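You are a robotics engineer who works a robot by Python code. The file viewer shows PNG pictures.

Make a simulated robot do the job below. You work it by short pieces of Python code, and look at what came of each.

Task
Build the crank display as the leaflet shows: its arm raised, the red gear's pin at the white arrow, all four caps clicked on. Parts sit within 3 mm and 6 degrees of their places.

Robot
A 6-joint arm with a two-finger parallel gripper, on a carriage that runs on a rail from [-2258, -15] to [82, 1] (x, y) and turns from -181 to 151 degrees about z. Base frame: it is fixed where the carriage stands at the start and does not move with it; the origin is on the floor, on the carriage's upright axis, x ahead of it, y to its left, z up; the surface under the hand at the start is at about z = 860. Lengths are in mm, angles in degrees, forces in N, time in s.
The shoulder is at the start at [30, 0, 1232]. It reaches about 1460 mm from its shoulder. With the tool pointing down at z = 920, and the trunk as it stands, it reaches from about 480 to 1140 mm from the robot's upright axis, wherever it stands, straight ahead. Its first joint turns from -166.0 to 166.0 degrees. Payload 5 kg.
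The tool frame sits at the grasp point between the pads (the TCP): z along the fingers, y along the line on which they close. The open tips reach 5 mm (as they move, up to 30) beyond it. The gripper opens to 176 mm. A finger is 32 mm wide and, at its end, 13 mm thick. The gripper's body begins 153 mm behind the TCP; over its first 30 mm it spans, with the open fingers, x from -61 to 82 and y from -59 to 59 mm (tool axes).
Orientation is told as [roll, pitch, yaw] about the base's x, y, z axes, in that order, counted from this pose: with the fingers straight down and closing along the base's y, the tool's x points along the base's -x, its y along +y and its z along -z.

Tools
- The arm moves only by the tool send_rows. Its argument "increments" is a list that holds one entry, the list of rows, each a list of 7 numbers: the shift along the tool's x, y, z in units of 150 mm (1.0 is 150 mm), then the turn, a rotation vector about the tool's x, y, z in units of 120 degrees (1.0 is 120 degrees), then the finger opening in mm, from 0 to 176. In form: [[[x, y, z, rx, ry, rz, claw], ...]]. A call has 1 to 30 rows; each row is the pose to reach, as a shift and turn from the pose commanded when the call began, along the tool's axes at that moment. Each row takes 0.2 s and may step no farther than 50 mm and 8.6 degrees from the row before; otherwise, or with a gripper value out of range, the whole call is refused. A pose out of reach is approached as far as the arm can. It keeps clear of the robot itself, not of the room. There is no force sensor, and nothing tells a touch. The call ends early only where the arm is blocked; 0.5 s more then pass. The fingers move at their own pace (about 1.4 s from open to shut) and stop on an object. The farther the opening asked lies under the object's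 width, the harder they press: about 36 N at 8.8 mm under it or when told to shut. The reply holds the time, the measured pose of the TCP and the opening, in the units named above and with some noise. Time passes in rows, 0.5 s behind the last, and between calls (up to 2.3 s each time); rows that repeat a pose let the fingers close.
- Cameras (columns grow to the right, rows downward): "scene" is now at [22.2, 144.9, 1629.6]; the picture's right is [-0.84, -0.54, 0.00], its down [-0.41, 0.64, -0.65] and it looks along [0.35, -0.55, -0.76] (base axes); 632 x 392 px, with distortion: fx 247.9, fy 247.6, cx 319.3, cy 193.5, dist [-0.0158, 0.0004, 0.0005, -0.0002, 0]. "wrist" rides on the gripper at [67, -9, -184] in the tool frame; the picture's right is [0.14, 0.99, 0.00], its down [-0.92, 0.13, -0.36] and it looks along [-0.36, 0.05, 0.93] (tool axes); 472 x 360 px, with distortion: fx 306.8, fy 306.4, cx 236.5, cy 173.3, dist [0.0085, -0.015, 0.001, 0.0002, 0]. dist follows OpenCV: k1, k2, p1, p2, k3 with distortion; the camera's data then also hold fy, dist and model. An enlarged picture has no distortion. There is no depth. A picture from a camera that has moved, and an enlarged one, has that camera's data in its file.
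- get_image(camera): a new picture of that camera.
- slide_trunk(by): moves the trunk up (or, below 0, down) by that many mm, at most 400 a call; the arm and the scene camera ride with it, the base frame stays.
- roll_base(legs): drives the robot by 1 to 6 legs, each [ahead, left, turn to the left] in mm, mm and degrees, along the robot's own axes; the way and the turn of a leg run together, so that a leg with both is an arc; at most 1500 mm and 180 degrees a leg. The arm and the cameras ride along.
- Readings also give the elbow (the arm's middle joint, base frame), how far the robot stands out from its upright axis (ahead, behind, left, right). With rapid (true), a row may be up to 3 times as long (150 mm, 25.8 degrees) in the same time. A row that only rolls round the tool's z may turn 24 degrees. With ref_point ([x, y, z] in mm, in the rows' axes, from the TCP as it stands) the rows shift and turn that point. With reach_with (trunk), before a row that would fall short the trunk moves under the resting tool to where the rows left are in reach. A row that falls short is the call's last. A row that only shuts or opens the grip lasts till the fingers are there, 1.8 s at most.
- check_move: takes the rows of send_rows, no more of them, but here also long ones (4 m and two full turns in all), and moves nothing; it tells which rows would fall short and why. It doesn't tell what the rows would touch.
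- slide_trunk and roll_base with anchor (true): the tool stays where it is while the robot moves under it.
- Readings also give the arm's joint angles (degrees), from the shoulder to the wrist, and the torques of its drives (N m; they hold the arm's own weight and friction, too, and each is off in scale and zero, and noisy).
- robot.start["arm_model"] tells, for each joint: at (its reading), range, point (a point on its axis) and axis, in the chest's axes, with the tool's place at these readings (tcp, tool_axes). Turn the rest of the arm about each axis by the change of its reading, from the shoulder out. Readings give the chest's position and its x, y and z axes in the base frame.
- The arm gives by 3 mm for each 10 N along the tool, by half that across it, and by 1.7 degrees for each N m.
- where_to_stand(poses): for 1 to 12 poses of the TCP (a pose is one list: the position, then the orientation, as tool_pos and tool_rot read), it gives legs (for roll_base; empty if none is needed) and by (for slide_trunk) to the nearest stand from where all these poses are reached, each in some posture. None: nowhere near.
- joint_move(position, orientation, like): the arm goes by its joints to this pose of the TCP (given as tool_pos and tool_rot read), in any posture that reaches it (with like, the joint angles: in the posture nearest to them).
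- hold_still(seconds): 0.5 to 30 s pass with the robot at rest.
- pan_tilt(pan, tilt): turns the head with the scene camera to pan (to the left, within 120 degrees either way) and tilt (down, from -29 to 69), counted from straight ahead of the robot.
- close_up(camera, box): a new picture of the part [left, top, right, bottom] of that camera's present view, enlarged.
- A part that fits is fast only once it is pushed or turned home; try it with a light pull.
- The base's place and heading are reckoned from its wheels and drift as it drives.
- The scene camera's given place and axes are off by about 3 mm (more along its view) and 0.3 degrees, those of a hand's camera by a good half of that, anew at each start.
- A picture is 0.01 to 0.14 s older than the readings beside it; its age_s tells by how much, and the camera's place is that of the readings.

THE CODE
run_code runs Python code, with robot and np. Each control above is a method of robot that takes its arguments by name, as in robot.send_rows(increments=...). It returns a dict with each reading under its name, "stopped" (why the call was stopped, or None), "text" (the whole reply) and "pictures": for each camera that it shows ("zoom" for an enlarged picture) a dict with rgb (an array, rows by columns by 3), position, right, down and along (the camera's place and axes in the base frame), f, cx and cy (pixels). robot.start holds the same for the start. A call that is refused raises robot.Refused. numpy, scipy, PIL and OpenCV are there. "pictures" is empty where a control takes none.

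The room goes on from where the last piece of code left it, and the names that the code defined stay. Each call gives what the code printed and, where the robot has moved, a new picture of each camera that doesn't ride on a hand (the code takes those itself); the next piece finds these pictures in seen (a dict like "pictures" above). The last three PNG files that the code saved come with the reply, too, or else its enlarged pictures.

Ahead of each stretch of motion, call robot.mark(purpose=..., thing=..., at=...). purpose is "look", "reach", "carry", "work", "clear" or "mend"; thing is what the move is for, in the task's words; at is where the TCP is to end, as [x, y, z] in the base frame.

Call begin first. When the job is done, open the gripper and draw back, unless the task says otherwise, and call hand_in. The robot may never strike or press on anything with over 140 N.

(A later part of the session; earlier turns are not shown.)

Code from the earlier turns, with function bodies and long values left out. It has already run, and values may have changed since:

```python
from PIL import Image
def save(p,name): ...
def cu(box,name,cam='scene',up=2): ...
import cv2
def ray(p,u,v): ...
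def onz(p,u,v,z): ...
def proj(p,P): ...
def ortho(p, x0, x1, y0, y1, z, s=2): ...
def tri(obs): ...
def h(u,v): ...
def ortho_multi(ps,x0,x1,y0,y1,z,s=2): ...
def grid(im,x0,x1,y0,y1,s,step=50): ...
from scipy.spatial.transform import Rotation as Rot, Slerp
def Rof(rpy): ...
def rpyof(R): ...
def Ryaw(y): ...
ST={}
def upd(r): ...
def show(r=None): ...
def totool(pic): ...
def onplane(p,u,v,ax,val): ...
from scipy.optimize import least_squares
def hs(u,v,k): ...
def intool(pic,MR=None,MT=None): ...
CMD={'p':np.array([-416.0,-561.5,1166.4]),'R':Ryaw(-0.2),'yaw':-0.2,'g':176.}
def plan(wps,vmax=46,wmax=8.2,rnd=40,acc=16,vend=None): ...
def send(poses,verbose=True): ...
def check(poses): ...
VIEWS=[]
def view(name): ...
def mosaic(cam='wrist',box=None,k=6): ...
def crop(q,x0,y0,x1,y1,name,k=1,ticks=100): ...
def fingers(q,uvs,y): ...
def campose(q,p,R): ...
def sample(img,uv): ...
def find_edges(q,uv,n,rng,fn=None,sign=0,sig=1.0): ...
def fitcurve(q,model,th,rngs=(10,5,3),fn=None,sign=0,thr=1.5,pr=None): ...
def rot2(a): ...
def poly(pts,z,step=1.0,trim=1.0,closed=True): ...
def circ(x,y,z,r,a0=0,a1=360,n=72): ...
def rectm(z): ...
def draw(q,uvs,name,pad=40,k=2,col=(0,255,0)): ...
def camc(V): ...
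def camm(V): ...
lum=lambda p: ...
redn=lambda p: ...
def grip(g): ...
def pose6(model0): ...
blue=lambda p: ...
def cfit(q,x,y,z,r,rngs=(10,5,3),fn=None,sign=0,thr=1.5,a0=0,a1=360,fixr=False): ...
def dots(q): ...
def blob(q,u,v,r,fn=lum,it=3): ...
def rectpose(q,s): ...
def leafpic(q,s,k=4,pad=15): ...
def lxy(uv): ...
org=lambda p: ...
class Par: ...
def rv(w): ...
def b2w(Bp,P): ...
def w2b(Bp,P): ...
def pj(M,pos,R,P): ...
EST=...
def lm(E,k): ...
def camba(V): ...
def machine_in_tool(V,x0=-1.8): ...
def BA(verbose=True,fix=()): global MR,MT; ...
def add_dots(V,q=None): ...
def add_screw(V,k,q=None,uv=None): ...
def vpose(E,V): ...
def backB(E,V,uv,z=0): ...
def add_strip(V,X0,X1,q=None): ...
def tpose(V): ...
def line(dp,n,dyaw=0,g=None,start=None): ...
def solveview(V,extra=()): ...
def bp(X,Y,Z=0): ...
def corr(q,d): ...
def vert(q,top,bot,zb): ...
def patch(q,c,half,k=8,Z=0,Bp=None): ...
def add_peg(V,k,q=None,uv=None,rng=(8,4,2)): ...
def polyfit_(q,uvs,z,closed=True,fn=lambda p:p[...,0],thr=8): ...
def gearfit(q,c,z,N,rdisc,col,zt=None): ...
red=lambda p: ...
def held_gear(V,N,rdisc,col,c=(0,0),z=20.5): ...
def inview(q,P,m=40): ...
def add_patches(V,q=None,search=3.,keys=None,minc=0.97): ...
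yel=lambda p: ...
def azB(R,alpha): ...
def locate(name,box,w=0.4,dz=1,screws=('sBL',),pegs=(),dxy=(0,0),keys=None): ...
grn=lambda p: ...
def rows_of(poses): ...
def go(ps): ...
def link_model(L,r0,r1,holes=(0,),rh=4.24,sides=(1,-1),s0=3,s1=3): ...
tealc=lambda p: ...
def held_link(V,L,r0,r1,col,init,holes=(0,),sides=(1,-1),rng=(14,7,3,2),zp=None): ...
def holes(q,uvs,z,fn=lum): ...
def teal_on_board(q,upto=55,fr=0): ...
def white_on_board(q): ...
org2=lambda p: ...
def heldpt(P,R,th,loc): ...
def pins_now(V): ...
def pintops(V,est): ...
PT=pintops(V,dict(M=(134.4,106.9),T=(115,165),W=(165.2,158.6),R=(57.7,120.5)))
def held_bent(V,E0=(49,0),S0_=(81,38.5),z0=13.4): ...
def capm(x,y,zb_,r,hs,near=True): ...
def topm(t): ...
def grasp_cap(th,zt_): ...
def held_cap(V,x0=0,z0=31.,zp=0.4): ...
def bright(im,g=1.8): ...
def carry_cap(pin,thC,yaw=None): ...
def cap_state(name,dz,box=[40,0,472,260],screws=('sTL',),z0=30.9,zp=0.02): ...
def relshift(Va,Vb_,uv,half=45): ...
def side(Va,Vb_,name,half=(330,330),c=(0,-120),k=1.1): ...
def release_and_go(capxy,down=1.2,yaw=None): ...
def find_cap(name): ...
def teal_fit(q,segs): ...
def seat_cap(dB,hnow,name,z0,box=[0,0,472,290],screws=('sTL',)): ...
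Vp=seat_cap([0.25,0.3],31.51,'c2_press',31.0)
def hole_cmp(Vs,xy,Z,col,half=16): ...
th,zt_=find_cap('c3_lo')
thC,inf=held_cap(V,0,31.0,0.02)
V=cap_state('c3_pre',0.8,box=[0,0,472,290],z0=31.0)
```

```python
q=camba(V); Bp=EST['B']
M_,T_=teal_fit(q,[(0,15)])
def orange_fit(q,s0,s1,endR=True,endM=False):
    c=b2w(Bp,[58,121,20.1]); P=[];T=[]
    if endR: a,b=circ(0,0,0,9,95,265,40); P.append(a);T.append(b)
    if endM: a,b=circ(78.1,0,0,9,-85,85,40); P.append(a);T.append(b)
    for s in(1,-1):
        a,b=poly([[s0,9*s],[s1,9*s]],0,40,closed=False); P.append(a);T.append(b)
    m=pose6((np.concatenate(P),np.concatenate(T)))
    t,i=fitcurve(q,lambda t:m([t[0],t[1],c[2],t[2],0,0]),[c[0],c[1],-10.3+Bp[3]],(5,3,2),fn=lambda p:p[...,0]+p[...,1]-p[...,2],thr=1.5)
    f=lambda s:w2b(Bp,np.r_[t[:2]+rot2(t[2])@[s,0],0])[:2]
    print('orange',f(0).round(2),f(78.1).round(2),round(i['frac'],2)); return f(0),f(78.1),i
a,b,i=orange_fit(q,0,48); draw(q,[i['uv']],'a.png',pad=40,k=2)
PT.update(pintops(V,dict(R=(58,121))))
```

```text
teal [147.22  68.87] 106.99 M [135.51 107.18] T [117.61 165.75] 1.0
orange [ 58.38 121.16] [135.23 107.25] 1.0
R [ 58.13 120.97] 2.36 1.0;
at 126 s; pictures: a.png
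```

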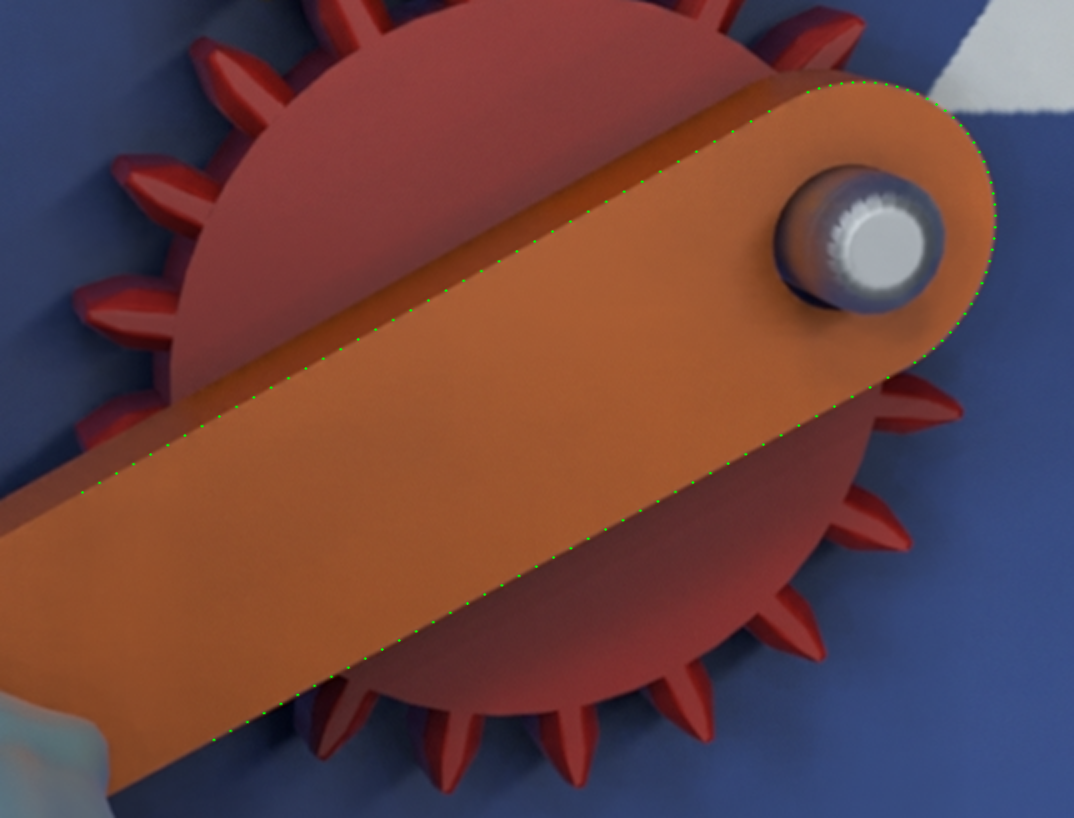

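```python
Vp=seat_cap([-0.45,-0.45],29.71,'c3_press',31.0)
```

```text
t 126.8 pos [456.1, -396.2, 928.7] rot [0.1, -0.1, -137.1] open 16.0 stopped None
   q [24.6, 56.5, 0.0, 77.0, -0.1, 46.5, 112.4] tau [-0.15, -75.36, -0.45, -15.97, 0.1, -0.22, -0.65]
   meas-cmd [-0.18  1.46  3.07] [-0.14  0.01  0.04] rows 4
short by 1.8
t 127.5 pos [455.6, -397.1, 927.1] rot [0.1, -0.1, -137.2] open 16.0 stopped None
   q [24.6, 56.6, 0.0, 76.9, -0.1, 46.5, 112.4] tau [-2.28, -62.89, -0.58, -12.34, 0.31, -0.13, -0.48]
   meas-cmd [-0.68  0.56  8.47] [-0.14  0.01 -0.06] rows 3
x0 [-0.35 -0.  ] 0.999; x1 [-0.32  0.02] 0.998; x2 [-0.3  0. ] 0.998; x3 [-0.25  0.01] 0.999; x4 [-0.27  0.08] 0.998; a1 [-0.33  0.2 ] 0.998; a2 [-0.31  0.18] 0.998; t0 [-0.34  0.23] 0.999; t3 [-0.43  0.11] 0.999; stL [-0.4   0.23] 0.997; 
view [ 1.28 -0.62  8.05  0.1   0.07  0.01] +- [0.06 0.04 0.05 0.03 0.05 0.01] max res 1.6
x0 [0.01 0.02] 0.999; x1 [0.02 0.01] 0.999; x2 [ 0.   -0.02] 0.999; x3 [ 0.04 -0.04] 0.998; x4 [-0.02  0.  ] 0.999; a1 [-0.02  0.03] 0.999; a2 [-0.01 -0.01] 0.999; t0 [0.01 0.04] 0.999; t3 [ 0.   -0.08] 0.999; stL [-0.08  0.05] 0.997; 
view [ 1.28 -0.62  8.05  0.1   0.07  0.01] +- [0.06 0.04 0.05 0.03 0.05 0.01] max res 1.6
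cap in hand [-0.64  0.06 31.  ] 0.6 0.98
cap bottom [135.   106.82  21.34]
at 128 s; pictures: scene, a.png
```

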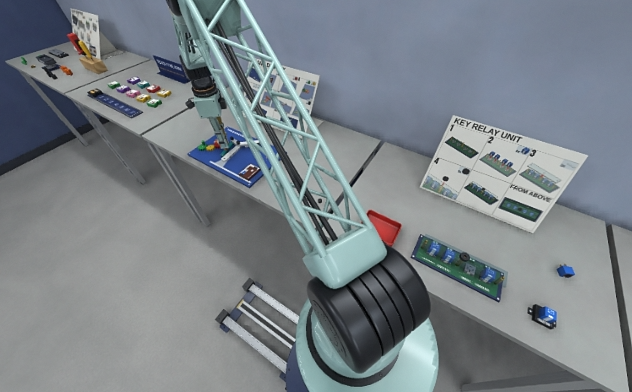

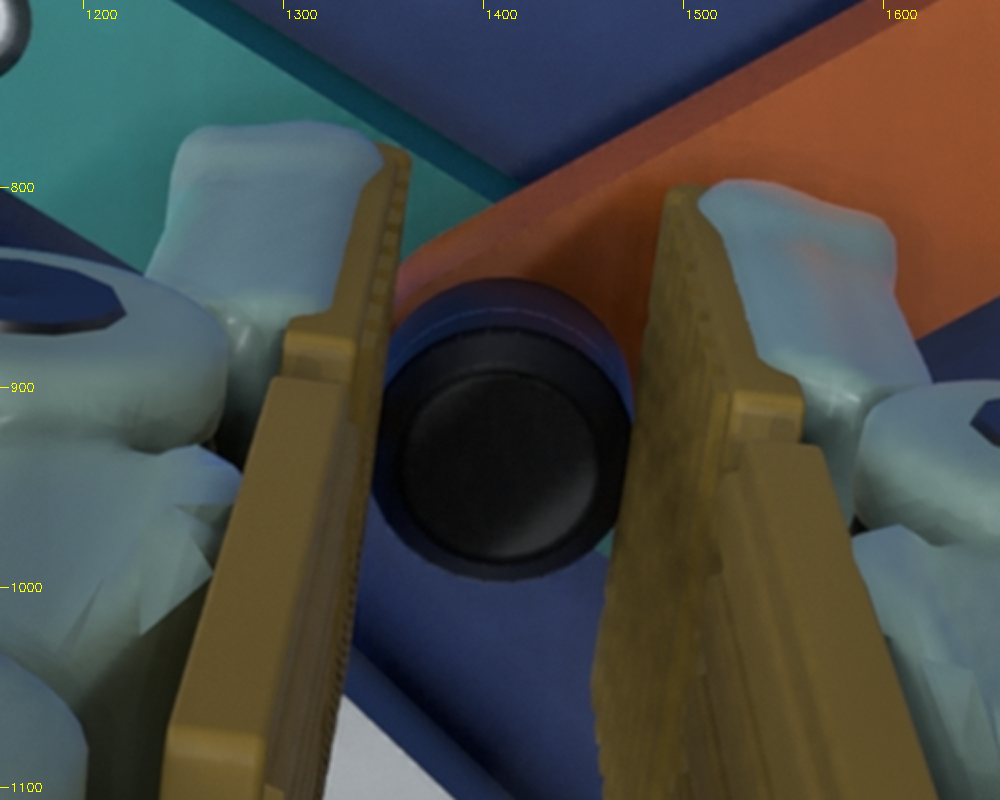

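```python
byname={v['name']:v for v in VIEWS}
for n in('c1_grip','c2_grip','c3_grip','c1_press','c2_press','c3_pre','c3_press'):
    print(n,end=' '); th_,_=held_cap(byname[n],0,31.0,50)
    q=intool(byname[n]['M']); t,i=cfit(q,th_[0],th_[1],th_[2]-12.6,5.65,(2,1.5),fn=lum,thr=0.2); print('     top ring px radius',(t[2]/(th_[2]-12.6+184)*(31-12.6+184)).round(3),round(i['frac'],2), byname[n]['cmd'][2].round(2),byname[n]['p'][2],byname[n]['M']['position'][2]-184)
```

```text
c1_grip cap in hand [-0.58  0.05 32.05] 0.5 0.99
     top ring px radius 5.688 1.0 893.6 893.3 891.9000000000001
c2_grip cap in hand [ 0.06  0.14 32.5 ] 0.29 0.98
     top ring px radius 5.657 1.0 894.3 895.1 892.4000000000001
c3_grip cap in hand [-1.28  0.2  33.13] 0.23 0.98
     top ring px radius 5.663 1.0 893.6 894.4 894.2
c1_press cap in hand [-0.39  0.04 31.38] 0.31 1.0
     top ring px radius 5.635 1.0 917.84 925.7 925.0999999999999
c2_press cap in hand [ 0.1   0.09 32.3 ] 0.21 1.0
     top ring px radius 5.651 1.0 917.63 926.5 926.9000000000001
c3_pre cap in hand [-1.29  0.14 33.01] 0.26 1.0
     top ring px radius 5.623 1.0 934.84 935.5 935.2
c3_press cap in hand [-1.12  0.13 32.55] 0.24 0.98
     top ring px radius 5.628 1.0 918.63 927.1 925.8
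at 128 s; pictures: none, as the robot has not moved
```

```python
send(line([0,0,9.5],3))
V=cap_state('c3_pull',0,box=[0,0,472,290],z0=31.0)
hole_cmp((Vp,V),(147,69),10,tealc)
side(Vp,V,'b.png',half=(400,300),c=(0,-250),k=0.9)
```

```text
t 128.5 pos [456.1, -397.0, 929.7] rot [0.0, 0.0, -137.2] open 16.0 stopped None
   q [24.6, 56.5, 0.0, 77.0, 0.0, 46.5, 112.3] tau [-1.02, -79.22, -0.16, -21.35, 0.11, -0.03, -0.37]
   meas-cmd [-0.18  0.66  1.57] [ 0.    0.   -0.06] rows 3
x0 [-0.53 -0.52] 0.998; x1 [-0.46 -0.51] 0.998; x2 [-0.38 -0.54] 0.998; x3 [-0.27 -0.56] 0.996; x4 [-0.18 -0.5 ] 0.997; a1 [-0.46 -0.04] 0.998; a2 [-0.44 -0.01] 0.999; t0 [-0.12  0.3 ] 0.999; t3 [-0.04  0.19] 0.999; stL [-0.27  0.32] 0.996; 
view [ 1.28 -0.6  -0.66  0.12  0.02  0.  ] +- [0.06 0.04 0.05 0.03 0.05 0.01] max res 1.6
x0 [0.01 0.02] 0.999; x1 [0.02 0.01] 0.999; x2 [ 0.   -0.02] 0.999; x3 [ 0.04 -0.04] 0.998; x4 [-0.02  0.01] 0.999; a1 [-0.02  0.03] 0.999; a2 [-0.01 -0.01] 0.999; t0 [0.01 0.04] 0.999; t3 [ 0.01 -0.07] 0.999; stL [-0.08  0.05] 0.996; 
view [ 1.27 -0.6  -0.66  0.12  0.02  0.  ] +- [0.06 0.04 0.05 0.03 0.05 0.01] max res 1.5
cap in hand [-0.64  0.06 31.  ] 0.59 0.98
cap bottom [134.98 106.79  22.13]
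hole [147.1   68.84] 4.254 cam [ 91.9  56.1 236.4]
hole [147.14  68.85] 4.266 cam [ 92.   56.1 237.2]
at 129 s; pictures: scene, a.png, b.png
```

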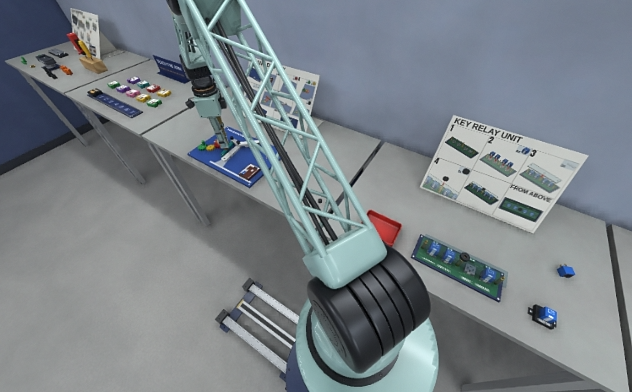

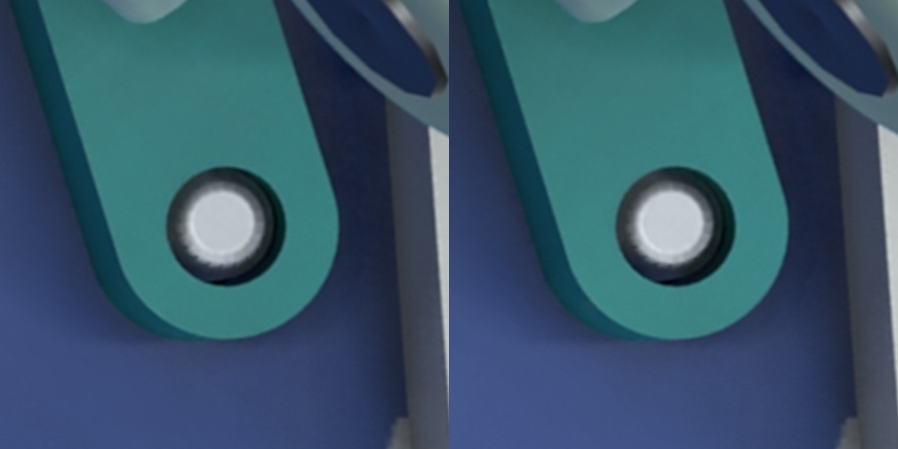

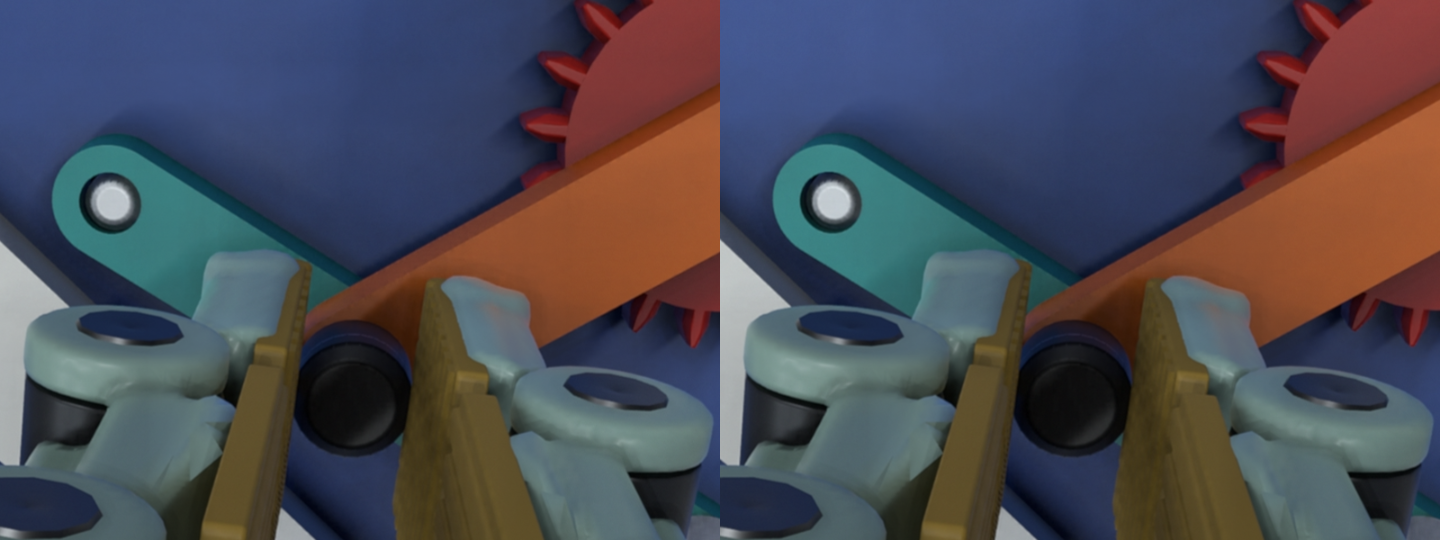

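```python
V1_=V
send(line([0,0,1.7],1))
V=cap_state('c3_pull2',0,box=[0,0,472,290],z0=31.0)
hole_cmp((Vp,V1_,V),(147,69),10,tealc)
side(Vp,V,'b.png',half=(400,300),c=(0,-250),k=0.9)
```

```text
t 129.0 pos [455.5, -397.6, 931.1] rot [0.0, 0.0, -137.2] open 16.0 stopped None
   q [24.6, 56.4, 0.0, 77.0, 0.0, 46.6, 112.3] tau [1.22, -79.36, -0.44, -18.81, -0.13, -0.39, -0.43]
   meas-cmd [-0.78  0.06  1.27] [ 0.    0.   -0.06] rows 1
x0 [-0.47 -0.14] 0.999; x1 [-0.42 -0.13] 0.998; x2 [-0.39 -0.17] 0.997; x3 [-0.32 -0.18] 0.995; x4 [-0.3  -0.13] 0.997; a1 [-0.39  0.17] 0.999; a2 [-0.37  0.16] 0.999; t0 [-0.28  0.23] 0.999; t3 [-0.32  0.1 ] 0.999; stL [-0.37  0.25] 0.997; 
view [ 1.23 -0.64 -0.16  0.14  0.03 -0.01] +- [0.06 0.04 0.05 0.03 0.05 0.01] max res 1.5
x0 [0.01 0.02] 0.999; x1 [0.02 0.01] 0.999; x2 [ 0.   -0.03] 0.999; x3 [ 0.04 -0.03] 0.998; x4 [-0.02  0.01] 0.999; a1 [-0.02  0.03] 0.999; a2 [-0.01 -0.01] 0.999; t0 [0.01 0.04] 0.999; t3 [ 0.   -0.07] 0.999; stL [-0.08  0.05] 0.996; 
sTL [ 593.06 -532.85    4.2 ] 0.79 0.8611111111111112
view [ 1.21 -0.64 -0.17  0.14  0.01 -0.01] +- [0.06 0.04 0.05 0.03 0.05 0.01] max res 1.5
cap in hand [-0.63  0.06 31.  ] 0.62 0.96
cap bottom [135.04 106.81  24.32]
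hole [147.1   68.84] 4.254 cam [ 91.9  56.1 236.4]
hole [147.14  68.85] 4.266 cam [ 92.   56.1 237.2]
hole [147.72  68.99] 4.321 cam [ 92.1  56.3 239.5]
at 129 s; pictures: scene, a.png, b.png
```

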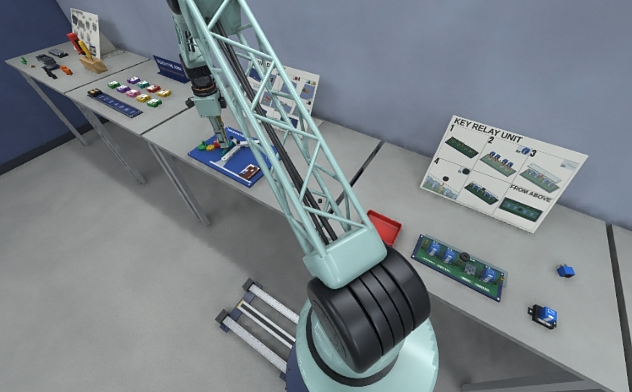

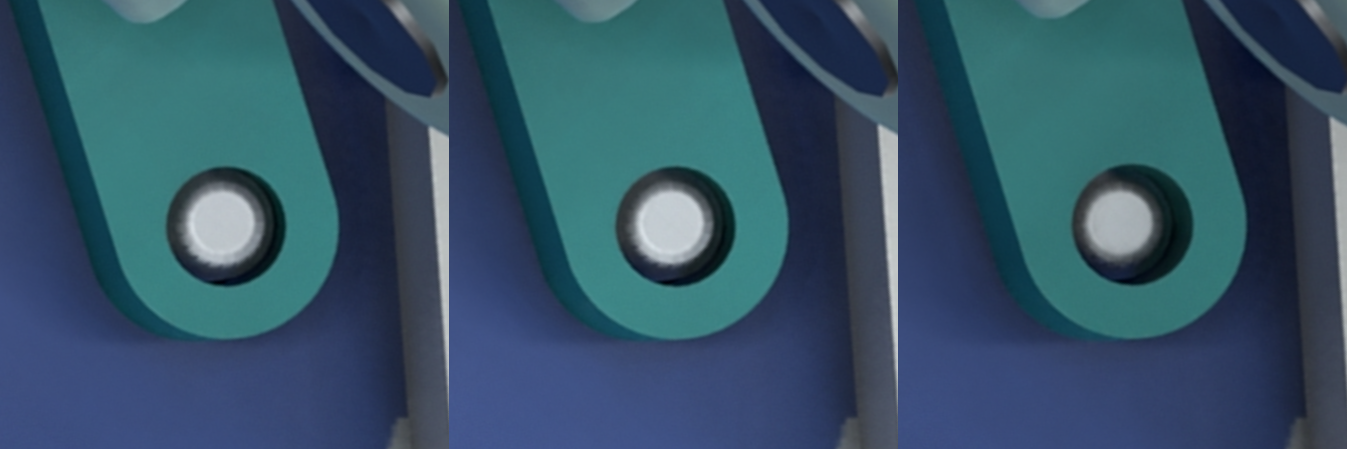

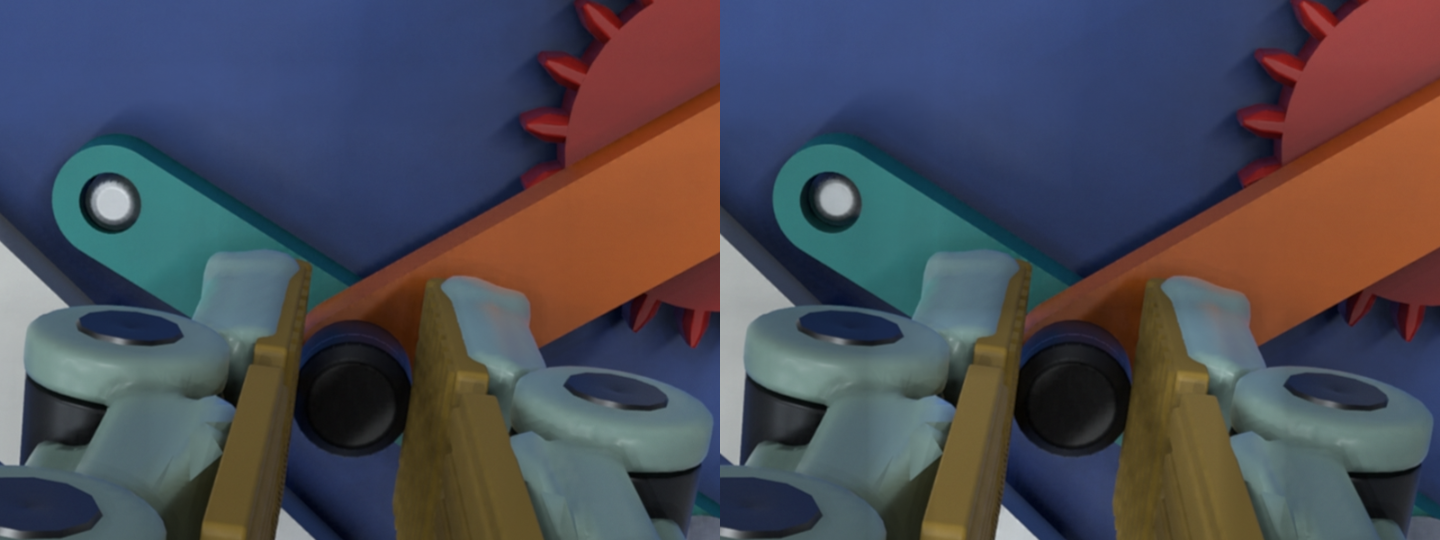

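```python
release_and_go((-73.0,-381.0),down=3.3)
th,zt_=find_cap('c4_lo')
z=cu([190,125,290,190],'b.png')
```

```text
t 129.9 pos [456.9, -397.1, 928.5] rot [0.0, 0.0, -137.2] open 27.7 stopped None
   q [24.6, 56.6, 0.0, 77.0, 0.0, 46.5, 112.3] tau [-1.14, -78.8, 0.87, -19.22, -0.13, -0.39, -0.56]
   meas-cmd [0.62 0.56 1.97] [ 0.    0.   -0.06] rows 2
t 133.6 pos [-72.7, -381.9, 914.2] rot [0.4, 0.0, -137.1] open 29.6 stopped None
   q [49.4, 38.0, 0.0, 139.9, 0.8, 1.9, 86.6] tau [0.23, -49.78, 0.57, -6.19, 0.21, -0.16, -0.63]
   meas-cmd [ 0.3 -0.9 -1.8] [-0.29 -0.27  0.04] rows 16
cap [-0.87 -2.58  8.05 10.71] 0.16437914450180724 0.9666666666666667
at 134 s; pictures: scene, a.png, b.png
```

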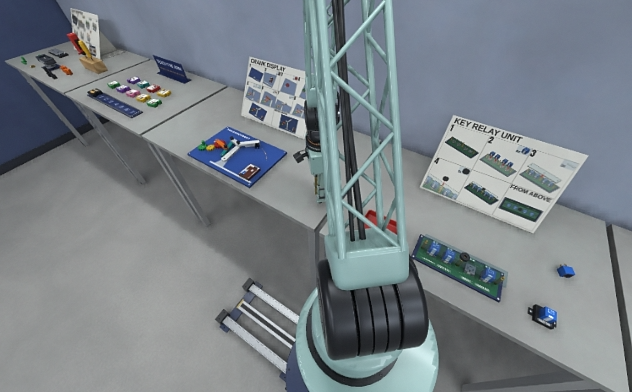

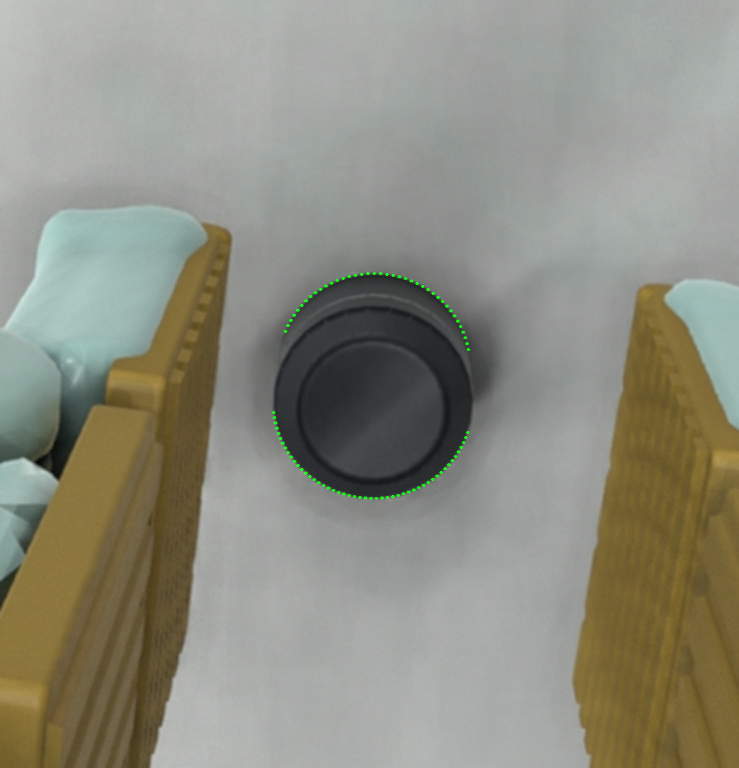

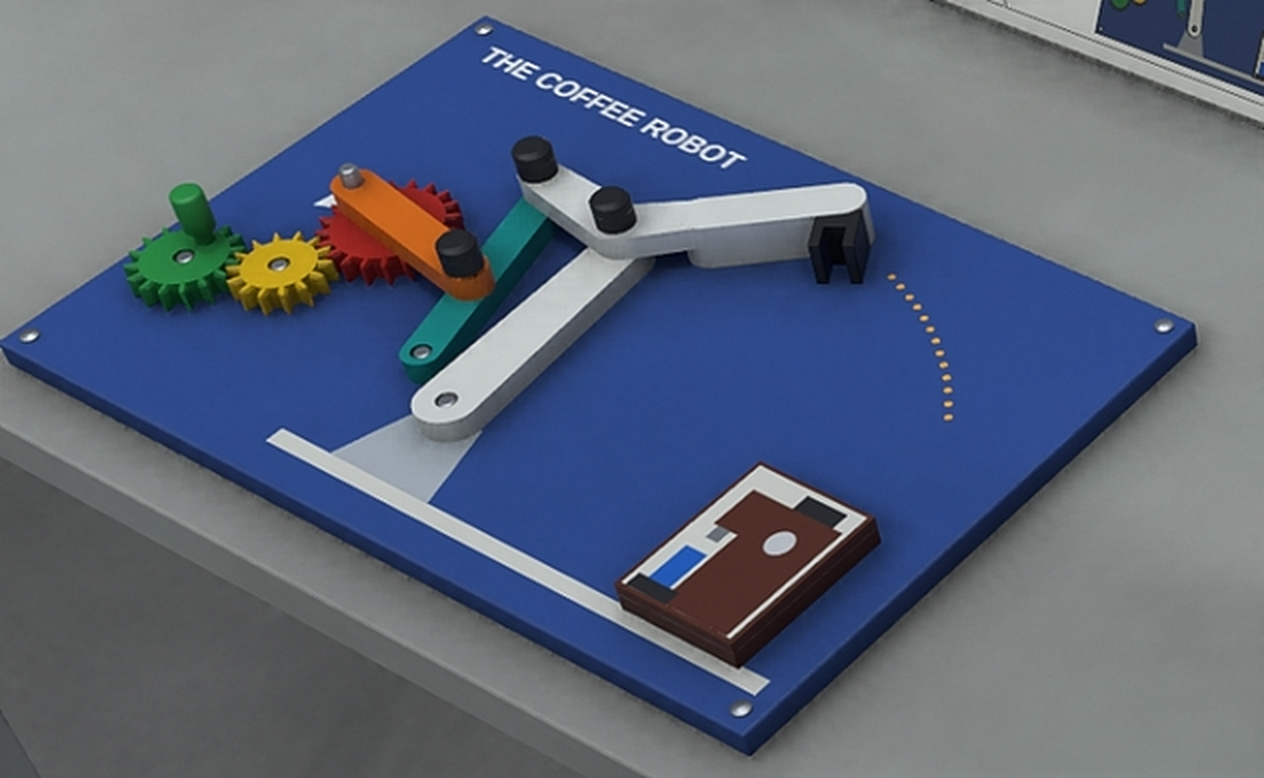

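```python
th[0]+=0.4
grasp_cap(th,52.1)
V=view('c4_grip'); V['M']=mosaic(box=[197,124,275,183]); thC,inf=held_cap(V,0,31.0,50); zC=thC[2]-1.3
thC,inf=held_cap(V,0,zC,0.02)
Image.fromarray(bright(draw(V['M'],[inf['uv']],None,pad=80,k=2))).save('b.png')
assert 14<ST['o']<17.5 and inf['frac']>0.7 and 29.5<zC<33
Vl=byname['c3_pre']; PT['R']=np.array([58.1,121.0]); DOFF=np.array([1.4,-0.5,0.3])
carry_cap(PT['R'],thC,-95.)
V=cap_state('c4_pre',0.6,box=[0,0,472,335],z0=zC,screws=('sBL','sTL')); crop(V['M'],0,0,3000,3000,'a.png',0.5)
```

```text
t 135.2 pos [-75.3, -380.9, 894.4] rot [0.4, 0.0, -137.1] open 16.3 stopped None
   q [49.5, 40.2, 0.0, 140.3, 0.5, -0.9, 86.8] tau [0.56, -50.47, -0.37, -5.83, -0.14, -0.02, -0.59]
   meas-cmd [-0.2  -1.47 -0.5 ] [-0.29 -0.27  0.04] rows 5
cap in hand [ 0.07  0.13 31.96] 0.28 0.9
cap in hand [ 0.45  0.04 30.66] 0.59 0.92
t 139.1 pos [533.8, -411.1, 937.0] rot [0.5, 0.0, -95.1] open 16.3 stopped None
   q [23.6, 62.2, 0.0, 61.6, 0.2, 55.8, 71.2] tau [-1.01, -83.71, -0.28, -20.49, 0.1, -0.18, -0.35]
   meas-cmd [1.17 1.15 1.8 ] [-0.04 -0.5  -0.1 ] rows 18
x2 [ 0.1  -0.13] 0.998; x3 [ 0.12 -0.31] 0.991; 
view [ 1.71 -0.19  0.42 -0.04 -0.34 -0.25] +- [3.7  2.07 3.59 1.83 1.52 1.09] max res 0.0
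x2 [-0. -0.] 1.0; x3 [-0. -0.] 0.996; 
sTL [ 593.12 -532.94    4.  ] nan 0.0
view [ 1.69 -0.2   0.4  -0.03 -0.33 -0.23] +- [1.52 0.98 1.58 0.73 0.63 0.46] max res 0.1
cap in hand [ 0.45  0.04 30.67] 0.64 0.99
cap bottom [ 57.62 120.72  30.6 ]
at 139 s; pictures: scene, b.png, a.png
```

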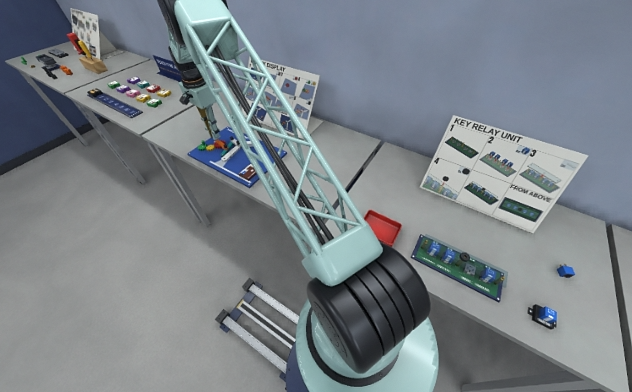

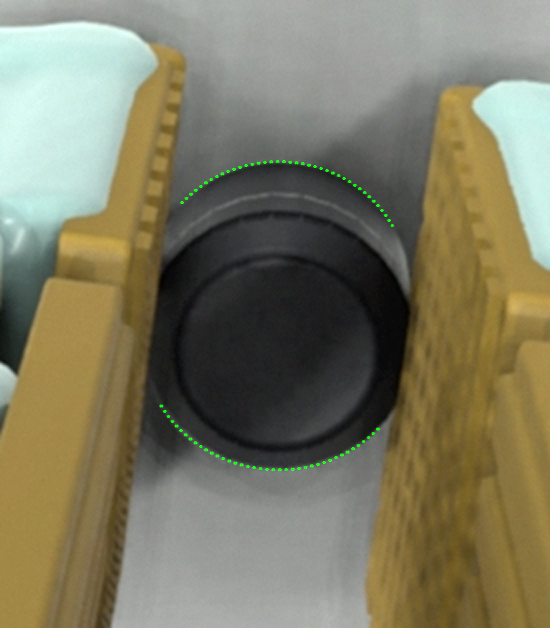

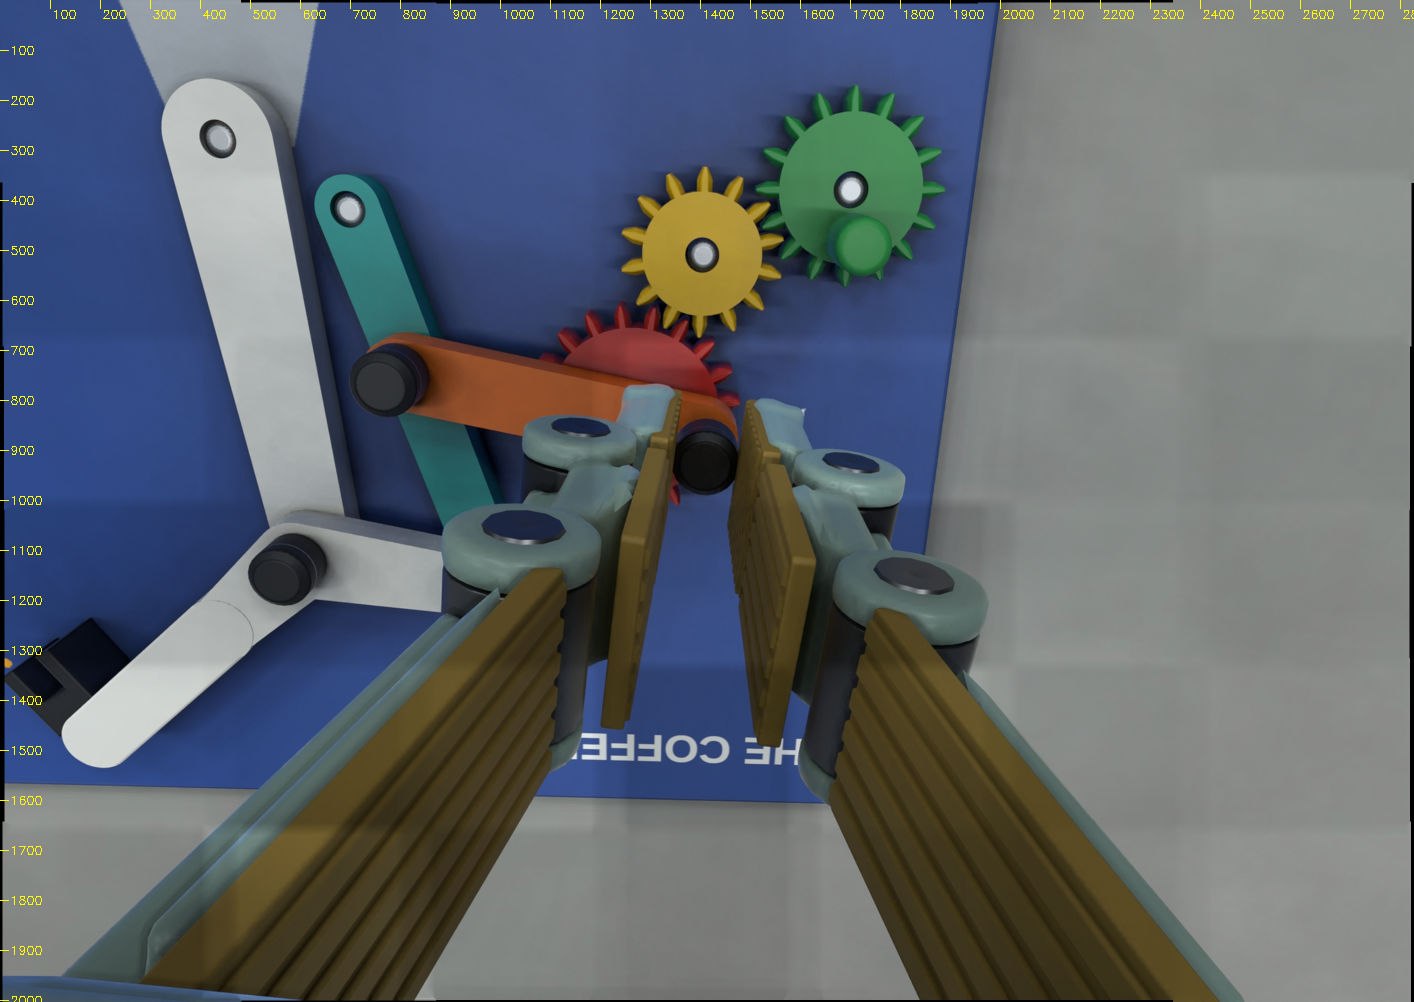

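```python
def pegtop(V,xy,q=None):
    q=q or camba(V); c=bp(xy[0],xy[1],9.4)
    if not inview(q,c): return None
    uv=blob(q,*proj(q,c),24); c=onz(q,*uv,c[2]); t,i=cfit(q,c[0],c[1],c[2],2.3,(3,2),fn=lum)
    return w2b(EST['B'],np.r_[t[:2],0])[:2],t[2],i['frac'],i['c']
PG=dict(bW=(176,54.1),bT=(146.9,69),bY=(59.85,76.3),bG=(24.3,59.8))
for k,names in dict(bW=['c3_pre','c1_pre','o_pre','t_in'],bT=['c3_pre','c1_pre','o_pre','w_rel'],bY=['c3_pre','c3_press','y_in','g_in'],bG=['g_in','t_pre','w_pre']).items():
    rs=[pegtop(byname[n],PG[k]) for n in names]; rs=[r for r in rs if r]
    print(k,[(r[0].round(2).tolist(),round(r[1],2)) for r in rs]); EST[k]=np.r_[np.median([r[0] for r in rs],0),9.4]
def add_pegtops(V):
    q=camba(V)
    for k in PG:
        r=pegtop(V,EST[k][:2],q)
        if r and r[2]>0.8: V['obs'][k]=r[3]; print(k,(r[0]-EST[k][:2]).round(2),round(r[1],2),end='; ')
    print()
add_pegtops(V); V['w']=0.5; solveview(V); q=camba(V)
th,inf=held_cap(V,0.4,zC,0.02); P,R=tpose(V); cb=w2b(EST['B'],P+R@th); print('cap bottom',cb.round(2))
# the pin's place from the red gear's teeth and the orange link
c=bp(76.3,117.5,10); t,i=cfit(q,c[0],c[1],c[2],22.77,(4,2),fn=lambda p:p.max(-1),a0=25,a1=165,fixr=True); print('red centre',w2b(EST['B'],np.r_[t[:2],0])[:2].round(2),i['frac'])
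a=np.radians(np.arange(38,164,0.25)); s=red(sample(q['rgb'],proj(q,np.stack([t[0]+25.6*np.cos(a),t[1]+25.6*np.sin(a),0*a+c[2]-1.5],-1))))
ph=np.degrees(np.angle(((s-s.mean())*np.exp(1j*20*a)).sum()))/20; pa=(ph-EST['B'][3])%18+162; print('pin dir',pa,'pin',w2b(EST['B'],np.r_[t[:2],0])[:2]+rot2(pa)@[18.7,0])
```

```text
bW [([175.93, 53.77], np.float64(2.68)), ([175.88, 54.1], np.float64(2.41)), ([176.01, 54.26], np.float64(2.37)), ([176.01, 54.13], np.float64(2.33))]
bT [([146.98, 68.74], np.float64(2.7)), ([146.95, 69.14], np.float64(2.34)), ([147.14, 68.81], np.float64(2.71)), ([146.99, 69.16], np.float64(2.33))]
bY [([59.89, 76.4], np.float64(2.33)), ([59.88, 76.4], np.float64(2.32)), ([59.85, 75.91], np.float64(2.6)), ([59.67, 76.02], np.float64(2.65))]
bG [([24.07, 59.45], np.float64(2.62)), ([24.68, 59.38], np.float64(2.68)), ([24.84, 59.56], np.float64(2.61))]
bW [-0.82 -0.17] 2.67; bT [-0.56 -0.14] 2.65; bY [-0.23  0.36] 2.36; bG [-0.45  0.69] 2.32; 
view [ 1.79  0.2   0.48 -0.15  0.04 -0.05] +- [0.24 0.11 0.23 0.09 0.21 0.02] max res 4.1
cap in hand [ 0.45  0.04 30.67] 0.64 0.99
cap bottom [ 57.72 120.38  30.68]
red centre [ 76.85 117.64] 0.7638888888888888
pin dir 170.07516028779705 pin [ 58.43274427 120.86564791]
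at 139 s; pictures: none, as the robot has not moved
```

```python
EST['bW']=np.array([175.97,54.15,9.4]); EST['bT']=np.array([146.97,69.15,9.4]); EST['bY']=np.array([59.88,76.4,9.4]); EST['bG']=np.array([24.3,59.9,9.4])
Vpre=V
Vp=seat_cap([0.55,0.45],30.68,'c4_press',zC,box=[0,0,400,290],screws=())
add_pegtops(Vp); solveview(Vp); th,inf=held_cap(Vp,0.4,zC,0.02); P,R=tpose(Vp); print('cap bottom',w2b(EST['B'],P+R@th).round(2))
```

```text
t 140.2 pos [532.0, -411.4, 927.8] rot [0.4, 0.0, -95.1] open 16.3 stopped None
   q [23.6, 62.8, 0.0, 61.6, 0.2, 55.3, 71.2] tau [0.64, -80.13, 0.87, -19.62, 0.17, -0.23, -0.28]
   meas-cmd [-0.08  1.31  2.78] [-0.04 -0.4  -0.1 ] rows 4
short by 1.5
t 141.1 pos [532.4, -410.7, 927.2] rot [0.5, 0.1, -95.1] open 16.3 stopped None
   q [23.6, 62.9, 0.0, 61.5, 0.3, 55.2, 71.2] tau [1.52, -67.44, 0.22, -13.54, -0.33, -0.58, -0.44]
   meas-cmd [0.32 2.01 9.18] [ 0.06 -0.51 -0.1 ] rows 3
x1 [ 0.38 -0.3 ] 0.997; x2 [ 0.36 -0.5 ] 0.998; x3 [ 0.4  -0.69] 0.995; 
view [ 1.38  0.5   6.92 -0.47 -0.67 -0.06] +- [2.77 1.69 3.6  1.88 1.18 0.89] max res 0.2
x1 [-0.  0.] 0.998; x2 [-0.01 -0.01] 0.999; x3 [ 0.   -0.01] 0.999; 
view [ 1.88  0.39  7.01 -0.39 -0.46 -0.22] +- [1.39 0.76 1.56 0.8  0.6  0.45] max res 0.2
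cap in hand [ 0.52  0.11 30.66] 0.79 0.92
cap bottom [ 57.84 120.71  20.03]
bW [-1.3 -0.5] 2.66; bT [-0.83 -0.67] 2.64; bY [-0.18 -0.21] 2.34; bG [ 0.12 -0.15] 2.32; 
view [ 1.74 -0.35  8.13  0.29 -0.44 -0.13] +- [0.13 0.09 0.16 0.08 0.14 0.02] max res 2.7
cap in hand [ 0.52  0.11 30.66] 0.79 0.92
cap bottom [ 58.   121.08  21.16]
at 141 s; pictures: scene, a.png
```

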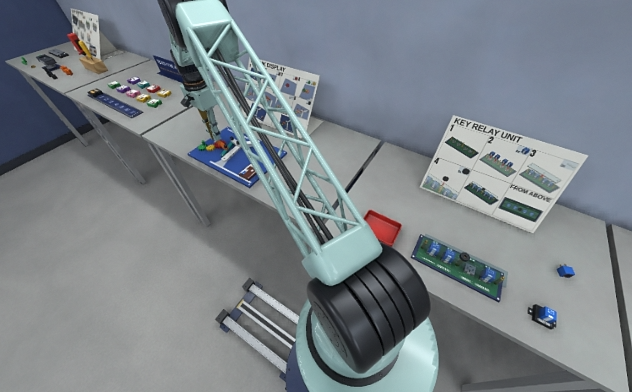

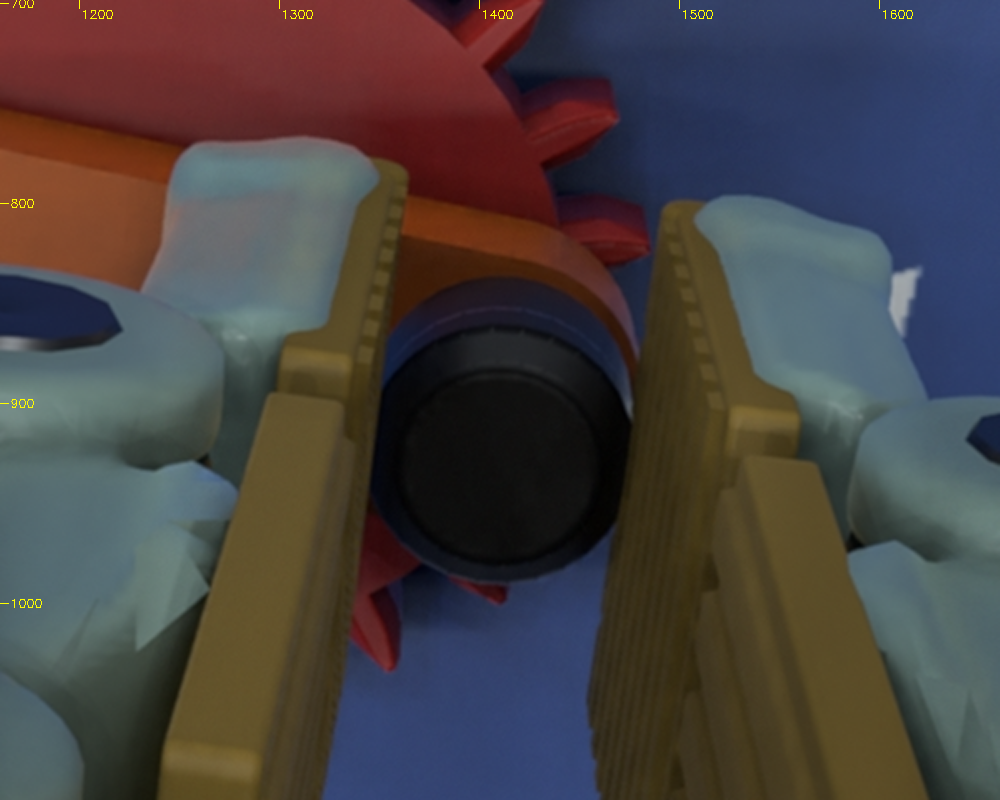

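```python
send(line([0,0,10.6],3))
V=cap_state('c4_pull',0,box=[0,0,400,290],z0=zC,screws=()); add_pegtops(V); solveview(V); th,inf=held_cap(V,0.4,zC,0.02); P,R=tpose(V); print('cap bottom',w2b(EST['B'],P+R@th).round(2))
def pxshift(Va,Vb_,P,half=35):
    uv=proj(camba(Va),P)-[Va['M']['cx'],Va['M']['cy']]; return relshift(Va,Vb_,[tuple(uv)],half)[0]
for nm,P_ in(('red tooth',bp(95,100,9)),('red tooth 2',bp(54,104,9)),('red tooth 3',bp(84,92,9)),('yellow peg',bp(59.9,76.4,10)),('yellow tooth',bp(42,86,9))):
    ex=proj(camba(V),P_)-[V['M']['cx'],V['M']['cy']]-(proj(camba(Vp),P_)-[Vp['M']['cx'],Vp['M']['cy']])
    print(nm,'seen shift',pxshift(Vp,V,P_),'if left behind',ex.round(1))
side(Vp,V,'a.png',half=(330,300),c=(-50,-250),k=1.1)
```

```text
t 142.2 pos [532.7, -411.5, 928.7] rot [0.6, 0.1, -95.1] open 16.3 stopped None
   q [23.7, 62.6, 0.0, 61.9, 0.4, 55.0, 71.1] tau [1.3, -82.96, 1.08, -21.76, -0.47, 0.39, -0.38]
   meas-cmd [0.62 1.21 0.08] [ 0.05 -0.61 -0.1 ] rows 3
x1 [-0.21 -0.05] 0.995; x2 [-0.2  -0.27] 0.996; x3 [-0.13 -0.51] 0.997; 
view [ 1.04 -0.46 -0.51  0.04 -0.64 -0.17] +- [2.81 1.76 3.51 1.84 1.2  0.88] max res 0.2
x1 [0. 0.] 0.998; x2 [-0.01 -0.01] 0.999; x3 [0. 0.] 0.999; 
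view [ 1.43 -0.43 -0.49  0.03 -0.47 -0.29] +- [1.41 0.76 1.44 0.74 0.6  0.45] max res 0.3
cap in hand [ 0.56  0.14 30.66] 0.76 0.91
cap bottom [ 58.25 121.27  23.13]
bW [-0.42 -0.5 ] 2.67; bT [-0.34 -0.56] 2.65; bY [-0.24 -0.09] 2.34; bG [-0.14 -0.09] 2.33; 
view [ 1.18 -0.81 -0.36  0.24 -0.56 -0.19] +- [0.13 0.09 0.15 0.08 0.13 0.02] max res 2.5
cap in hand [ 0.56  0.14 30.66] 0.76 0.91
cap bottom [ 58.46 121.54  23.27]
red tooth seen shift [6.860000133514404, -8.59000015258789] if left behind [ 5.8 -6.5]
red tooth 2 seen shift [5.739999771118164, 0.25] if left behind [ 3.3 -7.3]
red tooth 3 seen shift [8.630000114440918, -6.230000019073486] if left behind [ 5.1 -6.3]
yellow peg seen shift [3.6700000762939453, -5.980000019073486] if left behind [ 3.5 -5.7]
yellow tooth seen shift [2.450000047683716, -7.130000114440918] if left behind [ 2.4 -6.5]
at 142 s; pictures: scene, a.png
```

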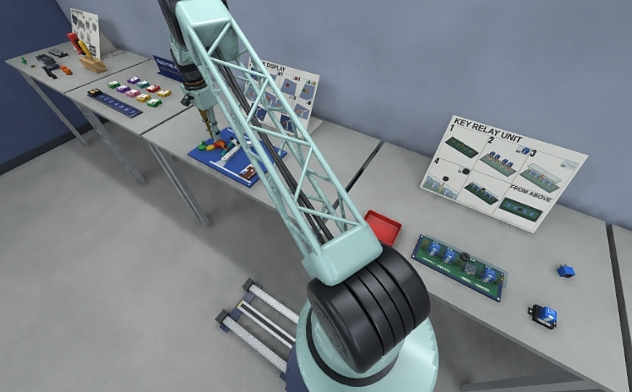

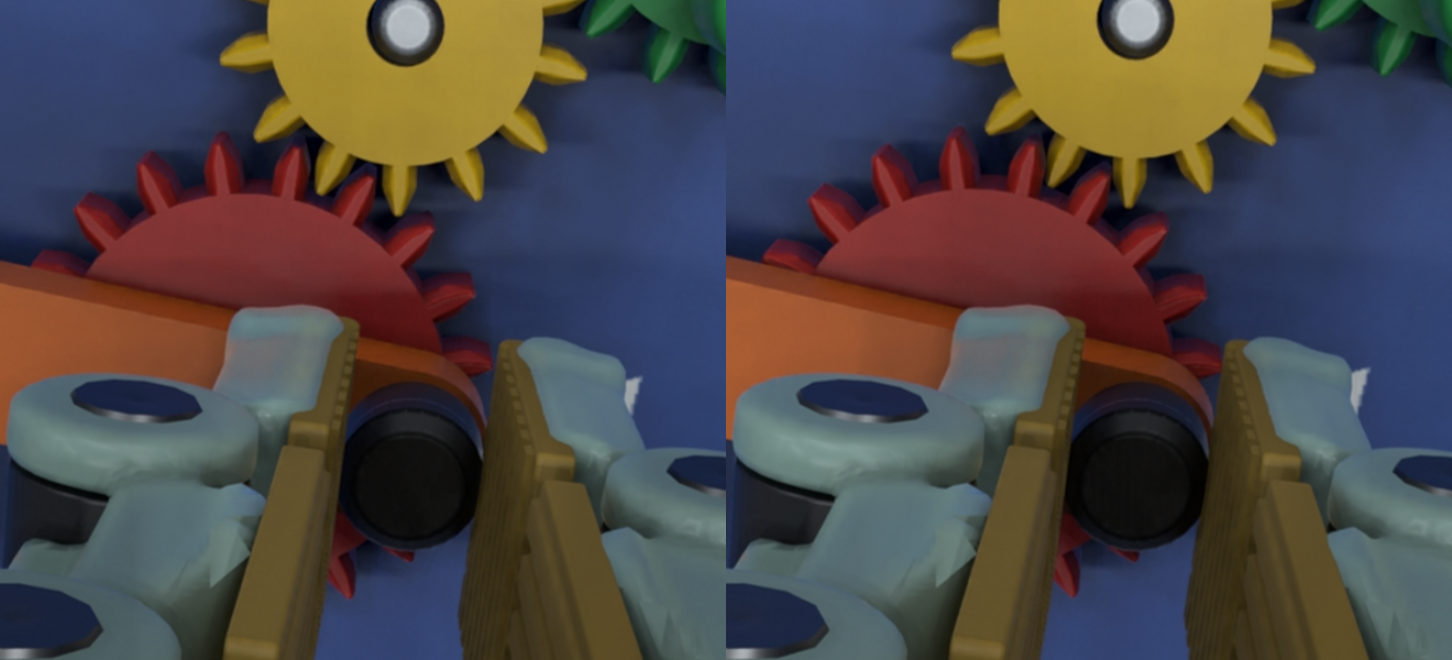

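```python
qa_,qb2=intool(Vp['M']),intool(V['M'])
pts=[(95,215),(155,175),(222,155),(293,165),(418,232),(455,292),(470,357),(343,578),(400,553)]
A=[];Bm=[]
for u,v in pts:
    ua=np.array([u/1.1-330-50+Vp['M']['cx'],v/1.1-300-250+Vp['M']['cy']]); ub=ua-[Vp['M']['cx'],Vp['M']['cy']]+[V['M']['cx'],V['M']['cy']]
    hf=10 if (u,v)==(400,553) else 20
    f=lambda im:cv2.GaussianBlur(np.clip((im[...,0].astype(np.float32)-np.maximum(im[...,1],im[...,2]))/25,0,1),(0,0),1)
    ta=f(cv2.getRectSubPix(Vp['M']['rgb'],(2*hf+1,2*hf+1),tuple(ua))); tb=f(cv2.getRectSubPix(V['M']['rgb'],(2*hf+29,2*hf+29),tuple(ub)))
    c=cv2.matchTemplate(tb,ta,cv2.TM_CCOEFF_NORMED); c=cv2.resize(c,None,fx=8,fy=8,interpolation=cv2.INTER_CUBIC); j,i=np.unravel_index(c.argmax(),c.shape); s=(np.array([i,j])+0.5)/8-0.5-14
    print((u,v),s.round(1),round(float(c.max()),3))
    if c.max()>0.93: A.append(onplane(qa_,*ua,2,zC+13)); Bm.append(ub+s)
A=np.array(A);Bm=np.array(Bm); c0=np.array([0.55,0.13,0])
def f(t): return np.r_[(proj(qb2,(A-c0)@Rot.from_euler('z',t[0],degrees=True).as_matrix().T+c0+[t[2],t[3],t[1]])-Bm).ravel()/0.5,t[2:]/0.15]
sol=least_squares(f,np.zeros(4),loss='soft_l1'); print('turn, drop behind the hand, dx, dy',sol.x.round(2),'+-',np.sqrt(np.diag(np.linalg.inv(sol.jac.T@sol.jac))).round(2),'hand rose 2.1')
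```

```text
(95, 215) [ 7.6 -8.3] 0.999
(155, 175) [ 8.3 -6.3] 0.994
(222, 155) [ 8.4 -4.4] 0.995
(293, 165) [ 8.7 -4.6] 0.937
(418, 232) [ 7.3 -2.4] 0.948
(455, 292) [5.4 1.2] 0.996
(470, 357) [3.8 2.1] 0.983
(343, 578) [-1.4 -1.4] 0.987
(400, 553) [-1.4 -0.3] 0.998
turn, drop behind the hand, dx, dy [ 1.56 -0.13  0.08  0.28] +- [0.07 0.24 0.07 0.03] hand rose 2.1
at 142 s; pictures: none, as the robot has not moved
```

```python
P0=CMD['p'].copy(); y0=CMD['yaw']
robot.mark(purpose='clear',thing='cap',at=[440,-470,1060])
Pd=P0+[0.3,0.45,-2.6]
send([(Pd,y0,4),(Pd,y0,28)])
go(plan([([Pd[0],Pd[1],975],y0,34),([440,-470,1060],y0,176)],rnd=25,vmax=24))
V=view('final'); V['M']=mosaic(box=[0,0,472,335]); crop(V['M'],0,0,3000,3000,'a.png',0.5)
z=cu([190,125,290,190],'b.png')
```

```text
t 142.9 pos [531.0, -412.0, 927.2] rot [0.1, -0.3, -95.1] open 27.5 stopped None
   q [23.5, 62.8, 0.0, 61.5, -0.3, 55.5, 71.6] tau [-0.4, -84.55, 0.01, -20.32, 0.21, -0.13, -0.44]
   meas-cmd [-1.38  0.26  1.18] [-0.31 -0.07 -0.1 ] rows 2
t 145.3 pos [440.2, -469.9, 1061.3] rot [0.3, -0.4, -95.1] open 176.0 stopped None
   q [28.9, 50.8, 0.0, 71.5, -0.2, 57.3, 66.1] tau [0.21, -77.18, 0.34, -22.29, 0.02, -0.03, -0.46]
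   meas-cmd [0.2 0.1 1.3] [-0.42 -0.26 -0.1 ] rows 9
at 145 s; pictures: scene, a.png, b.png
```

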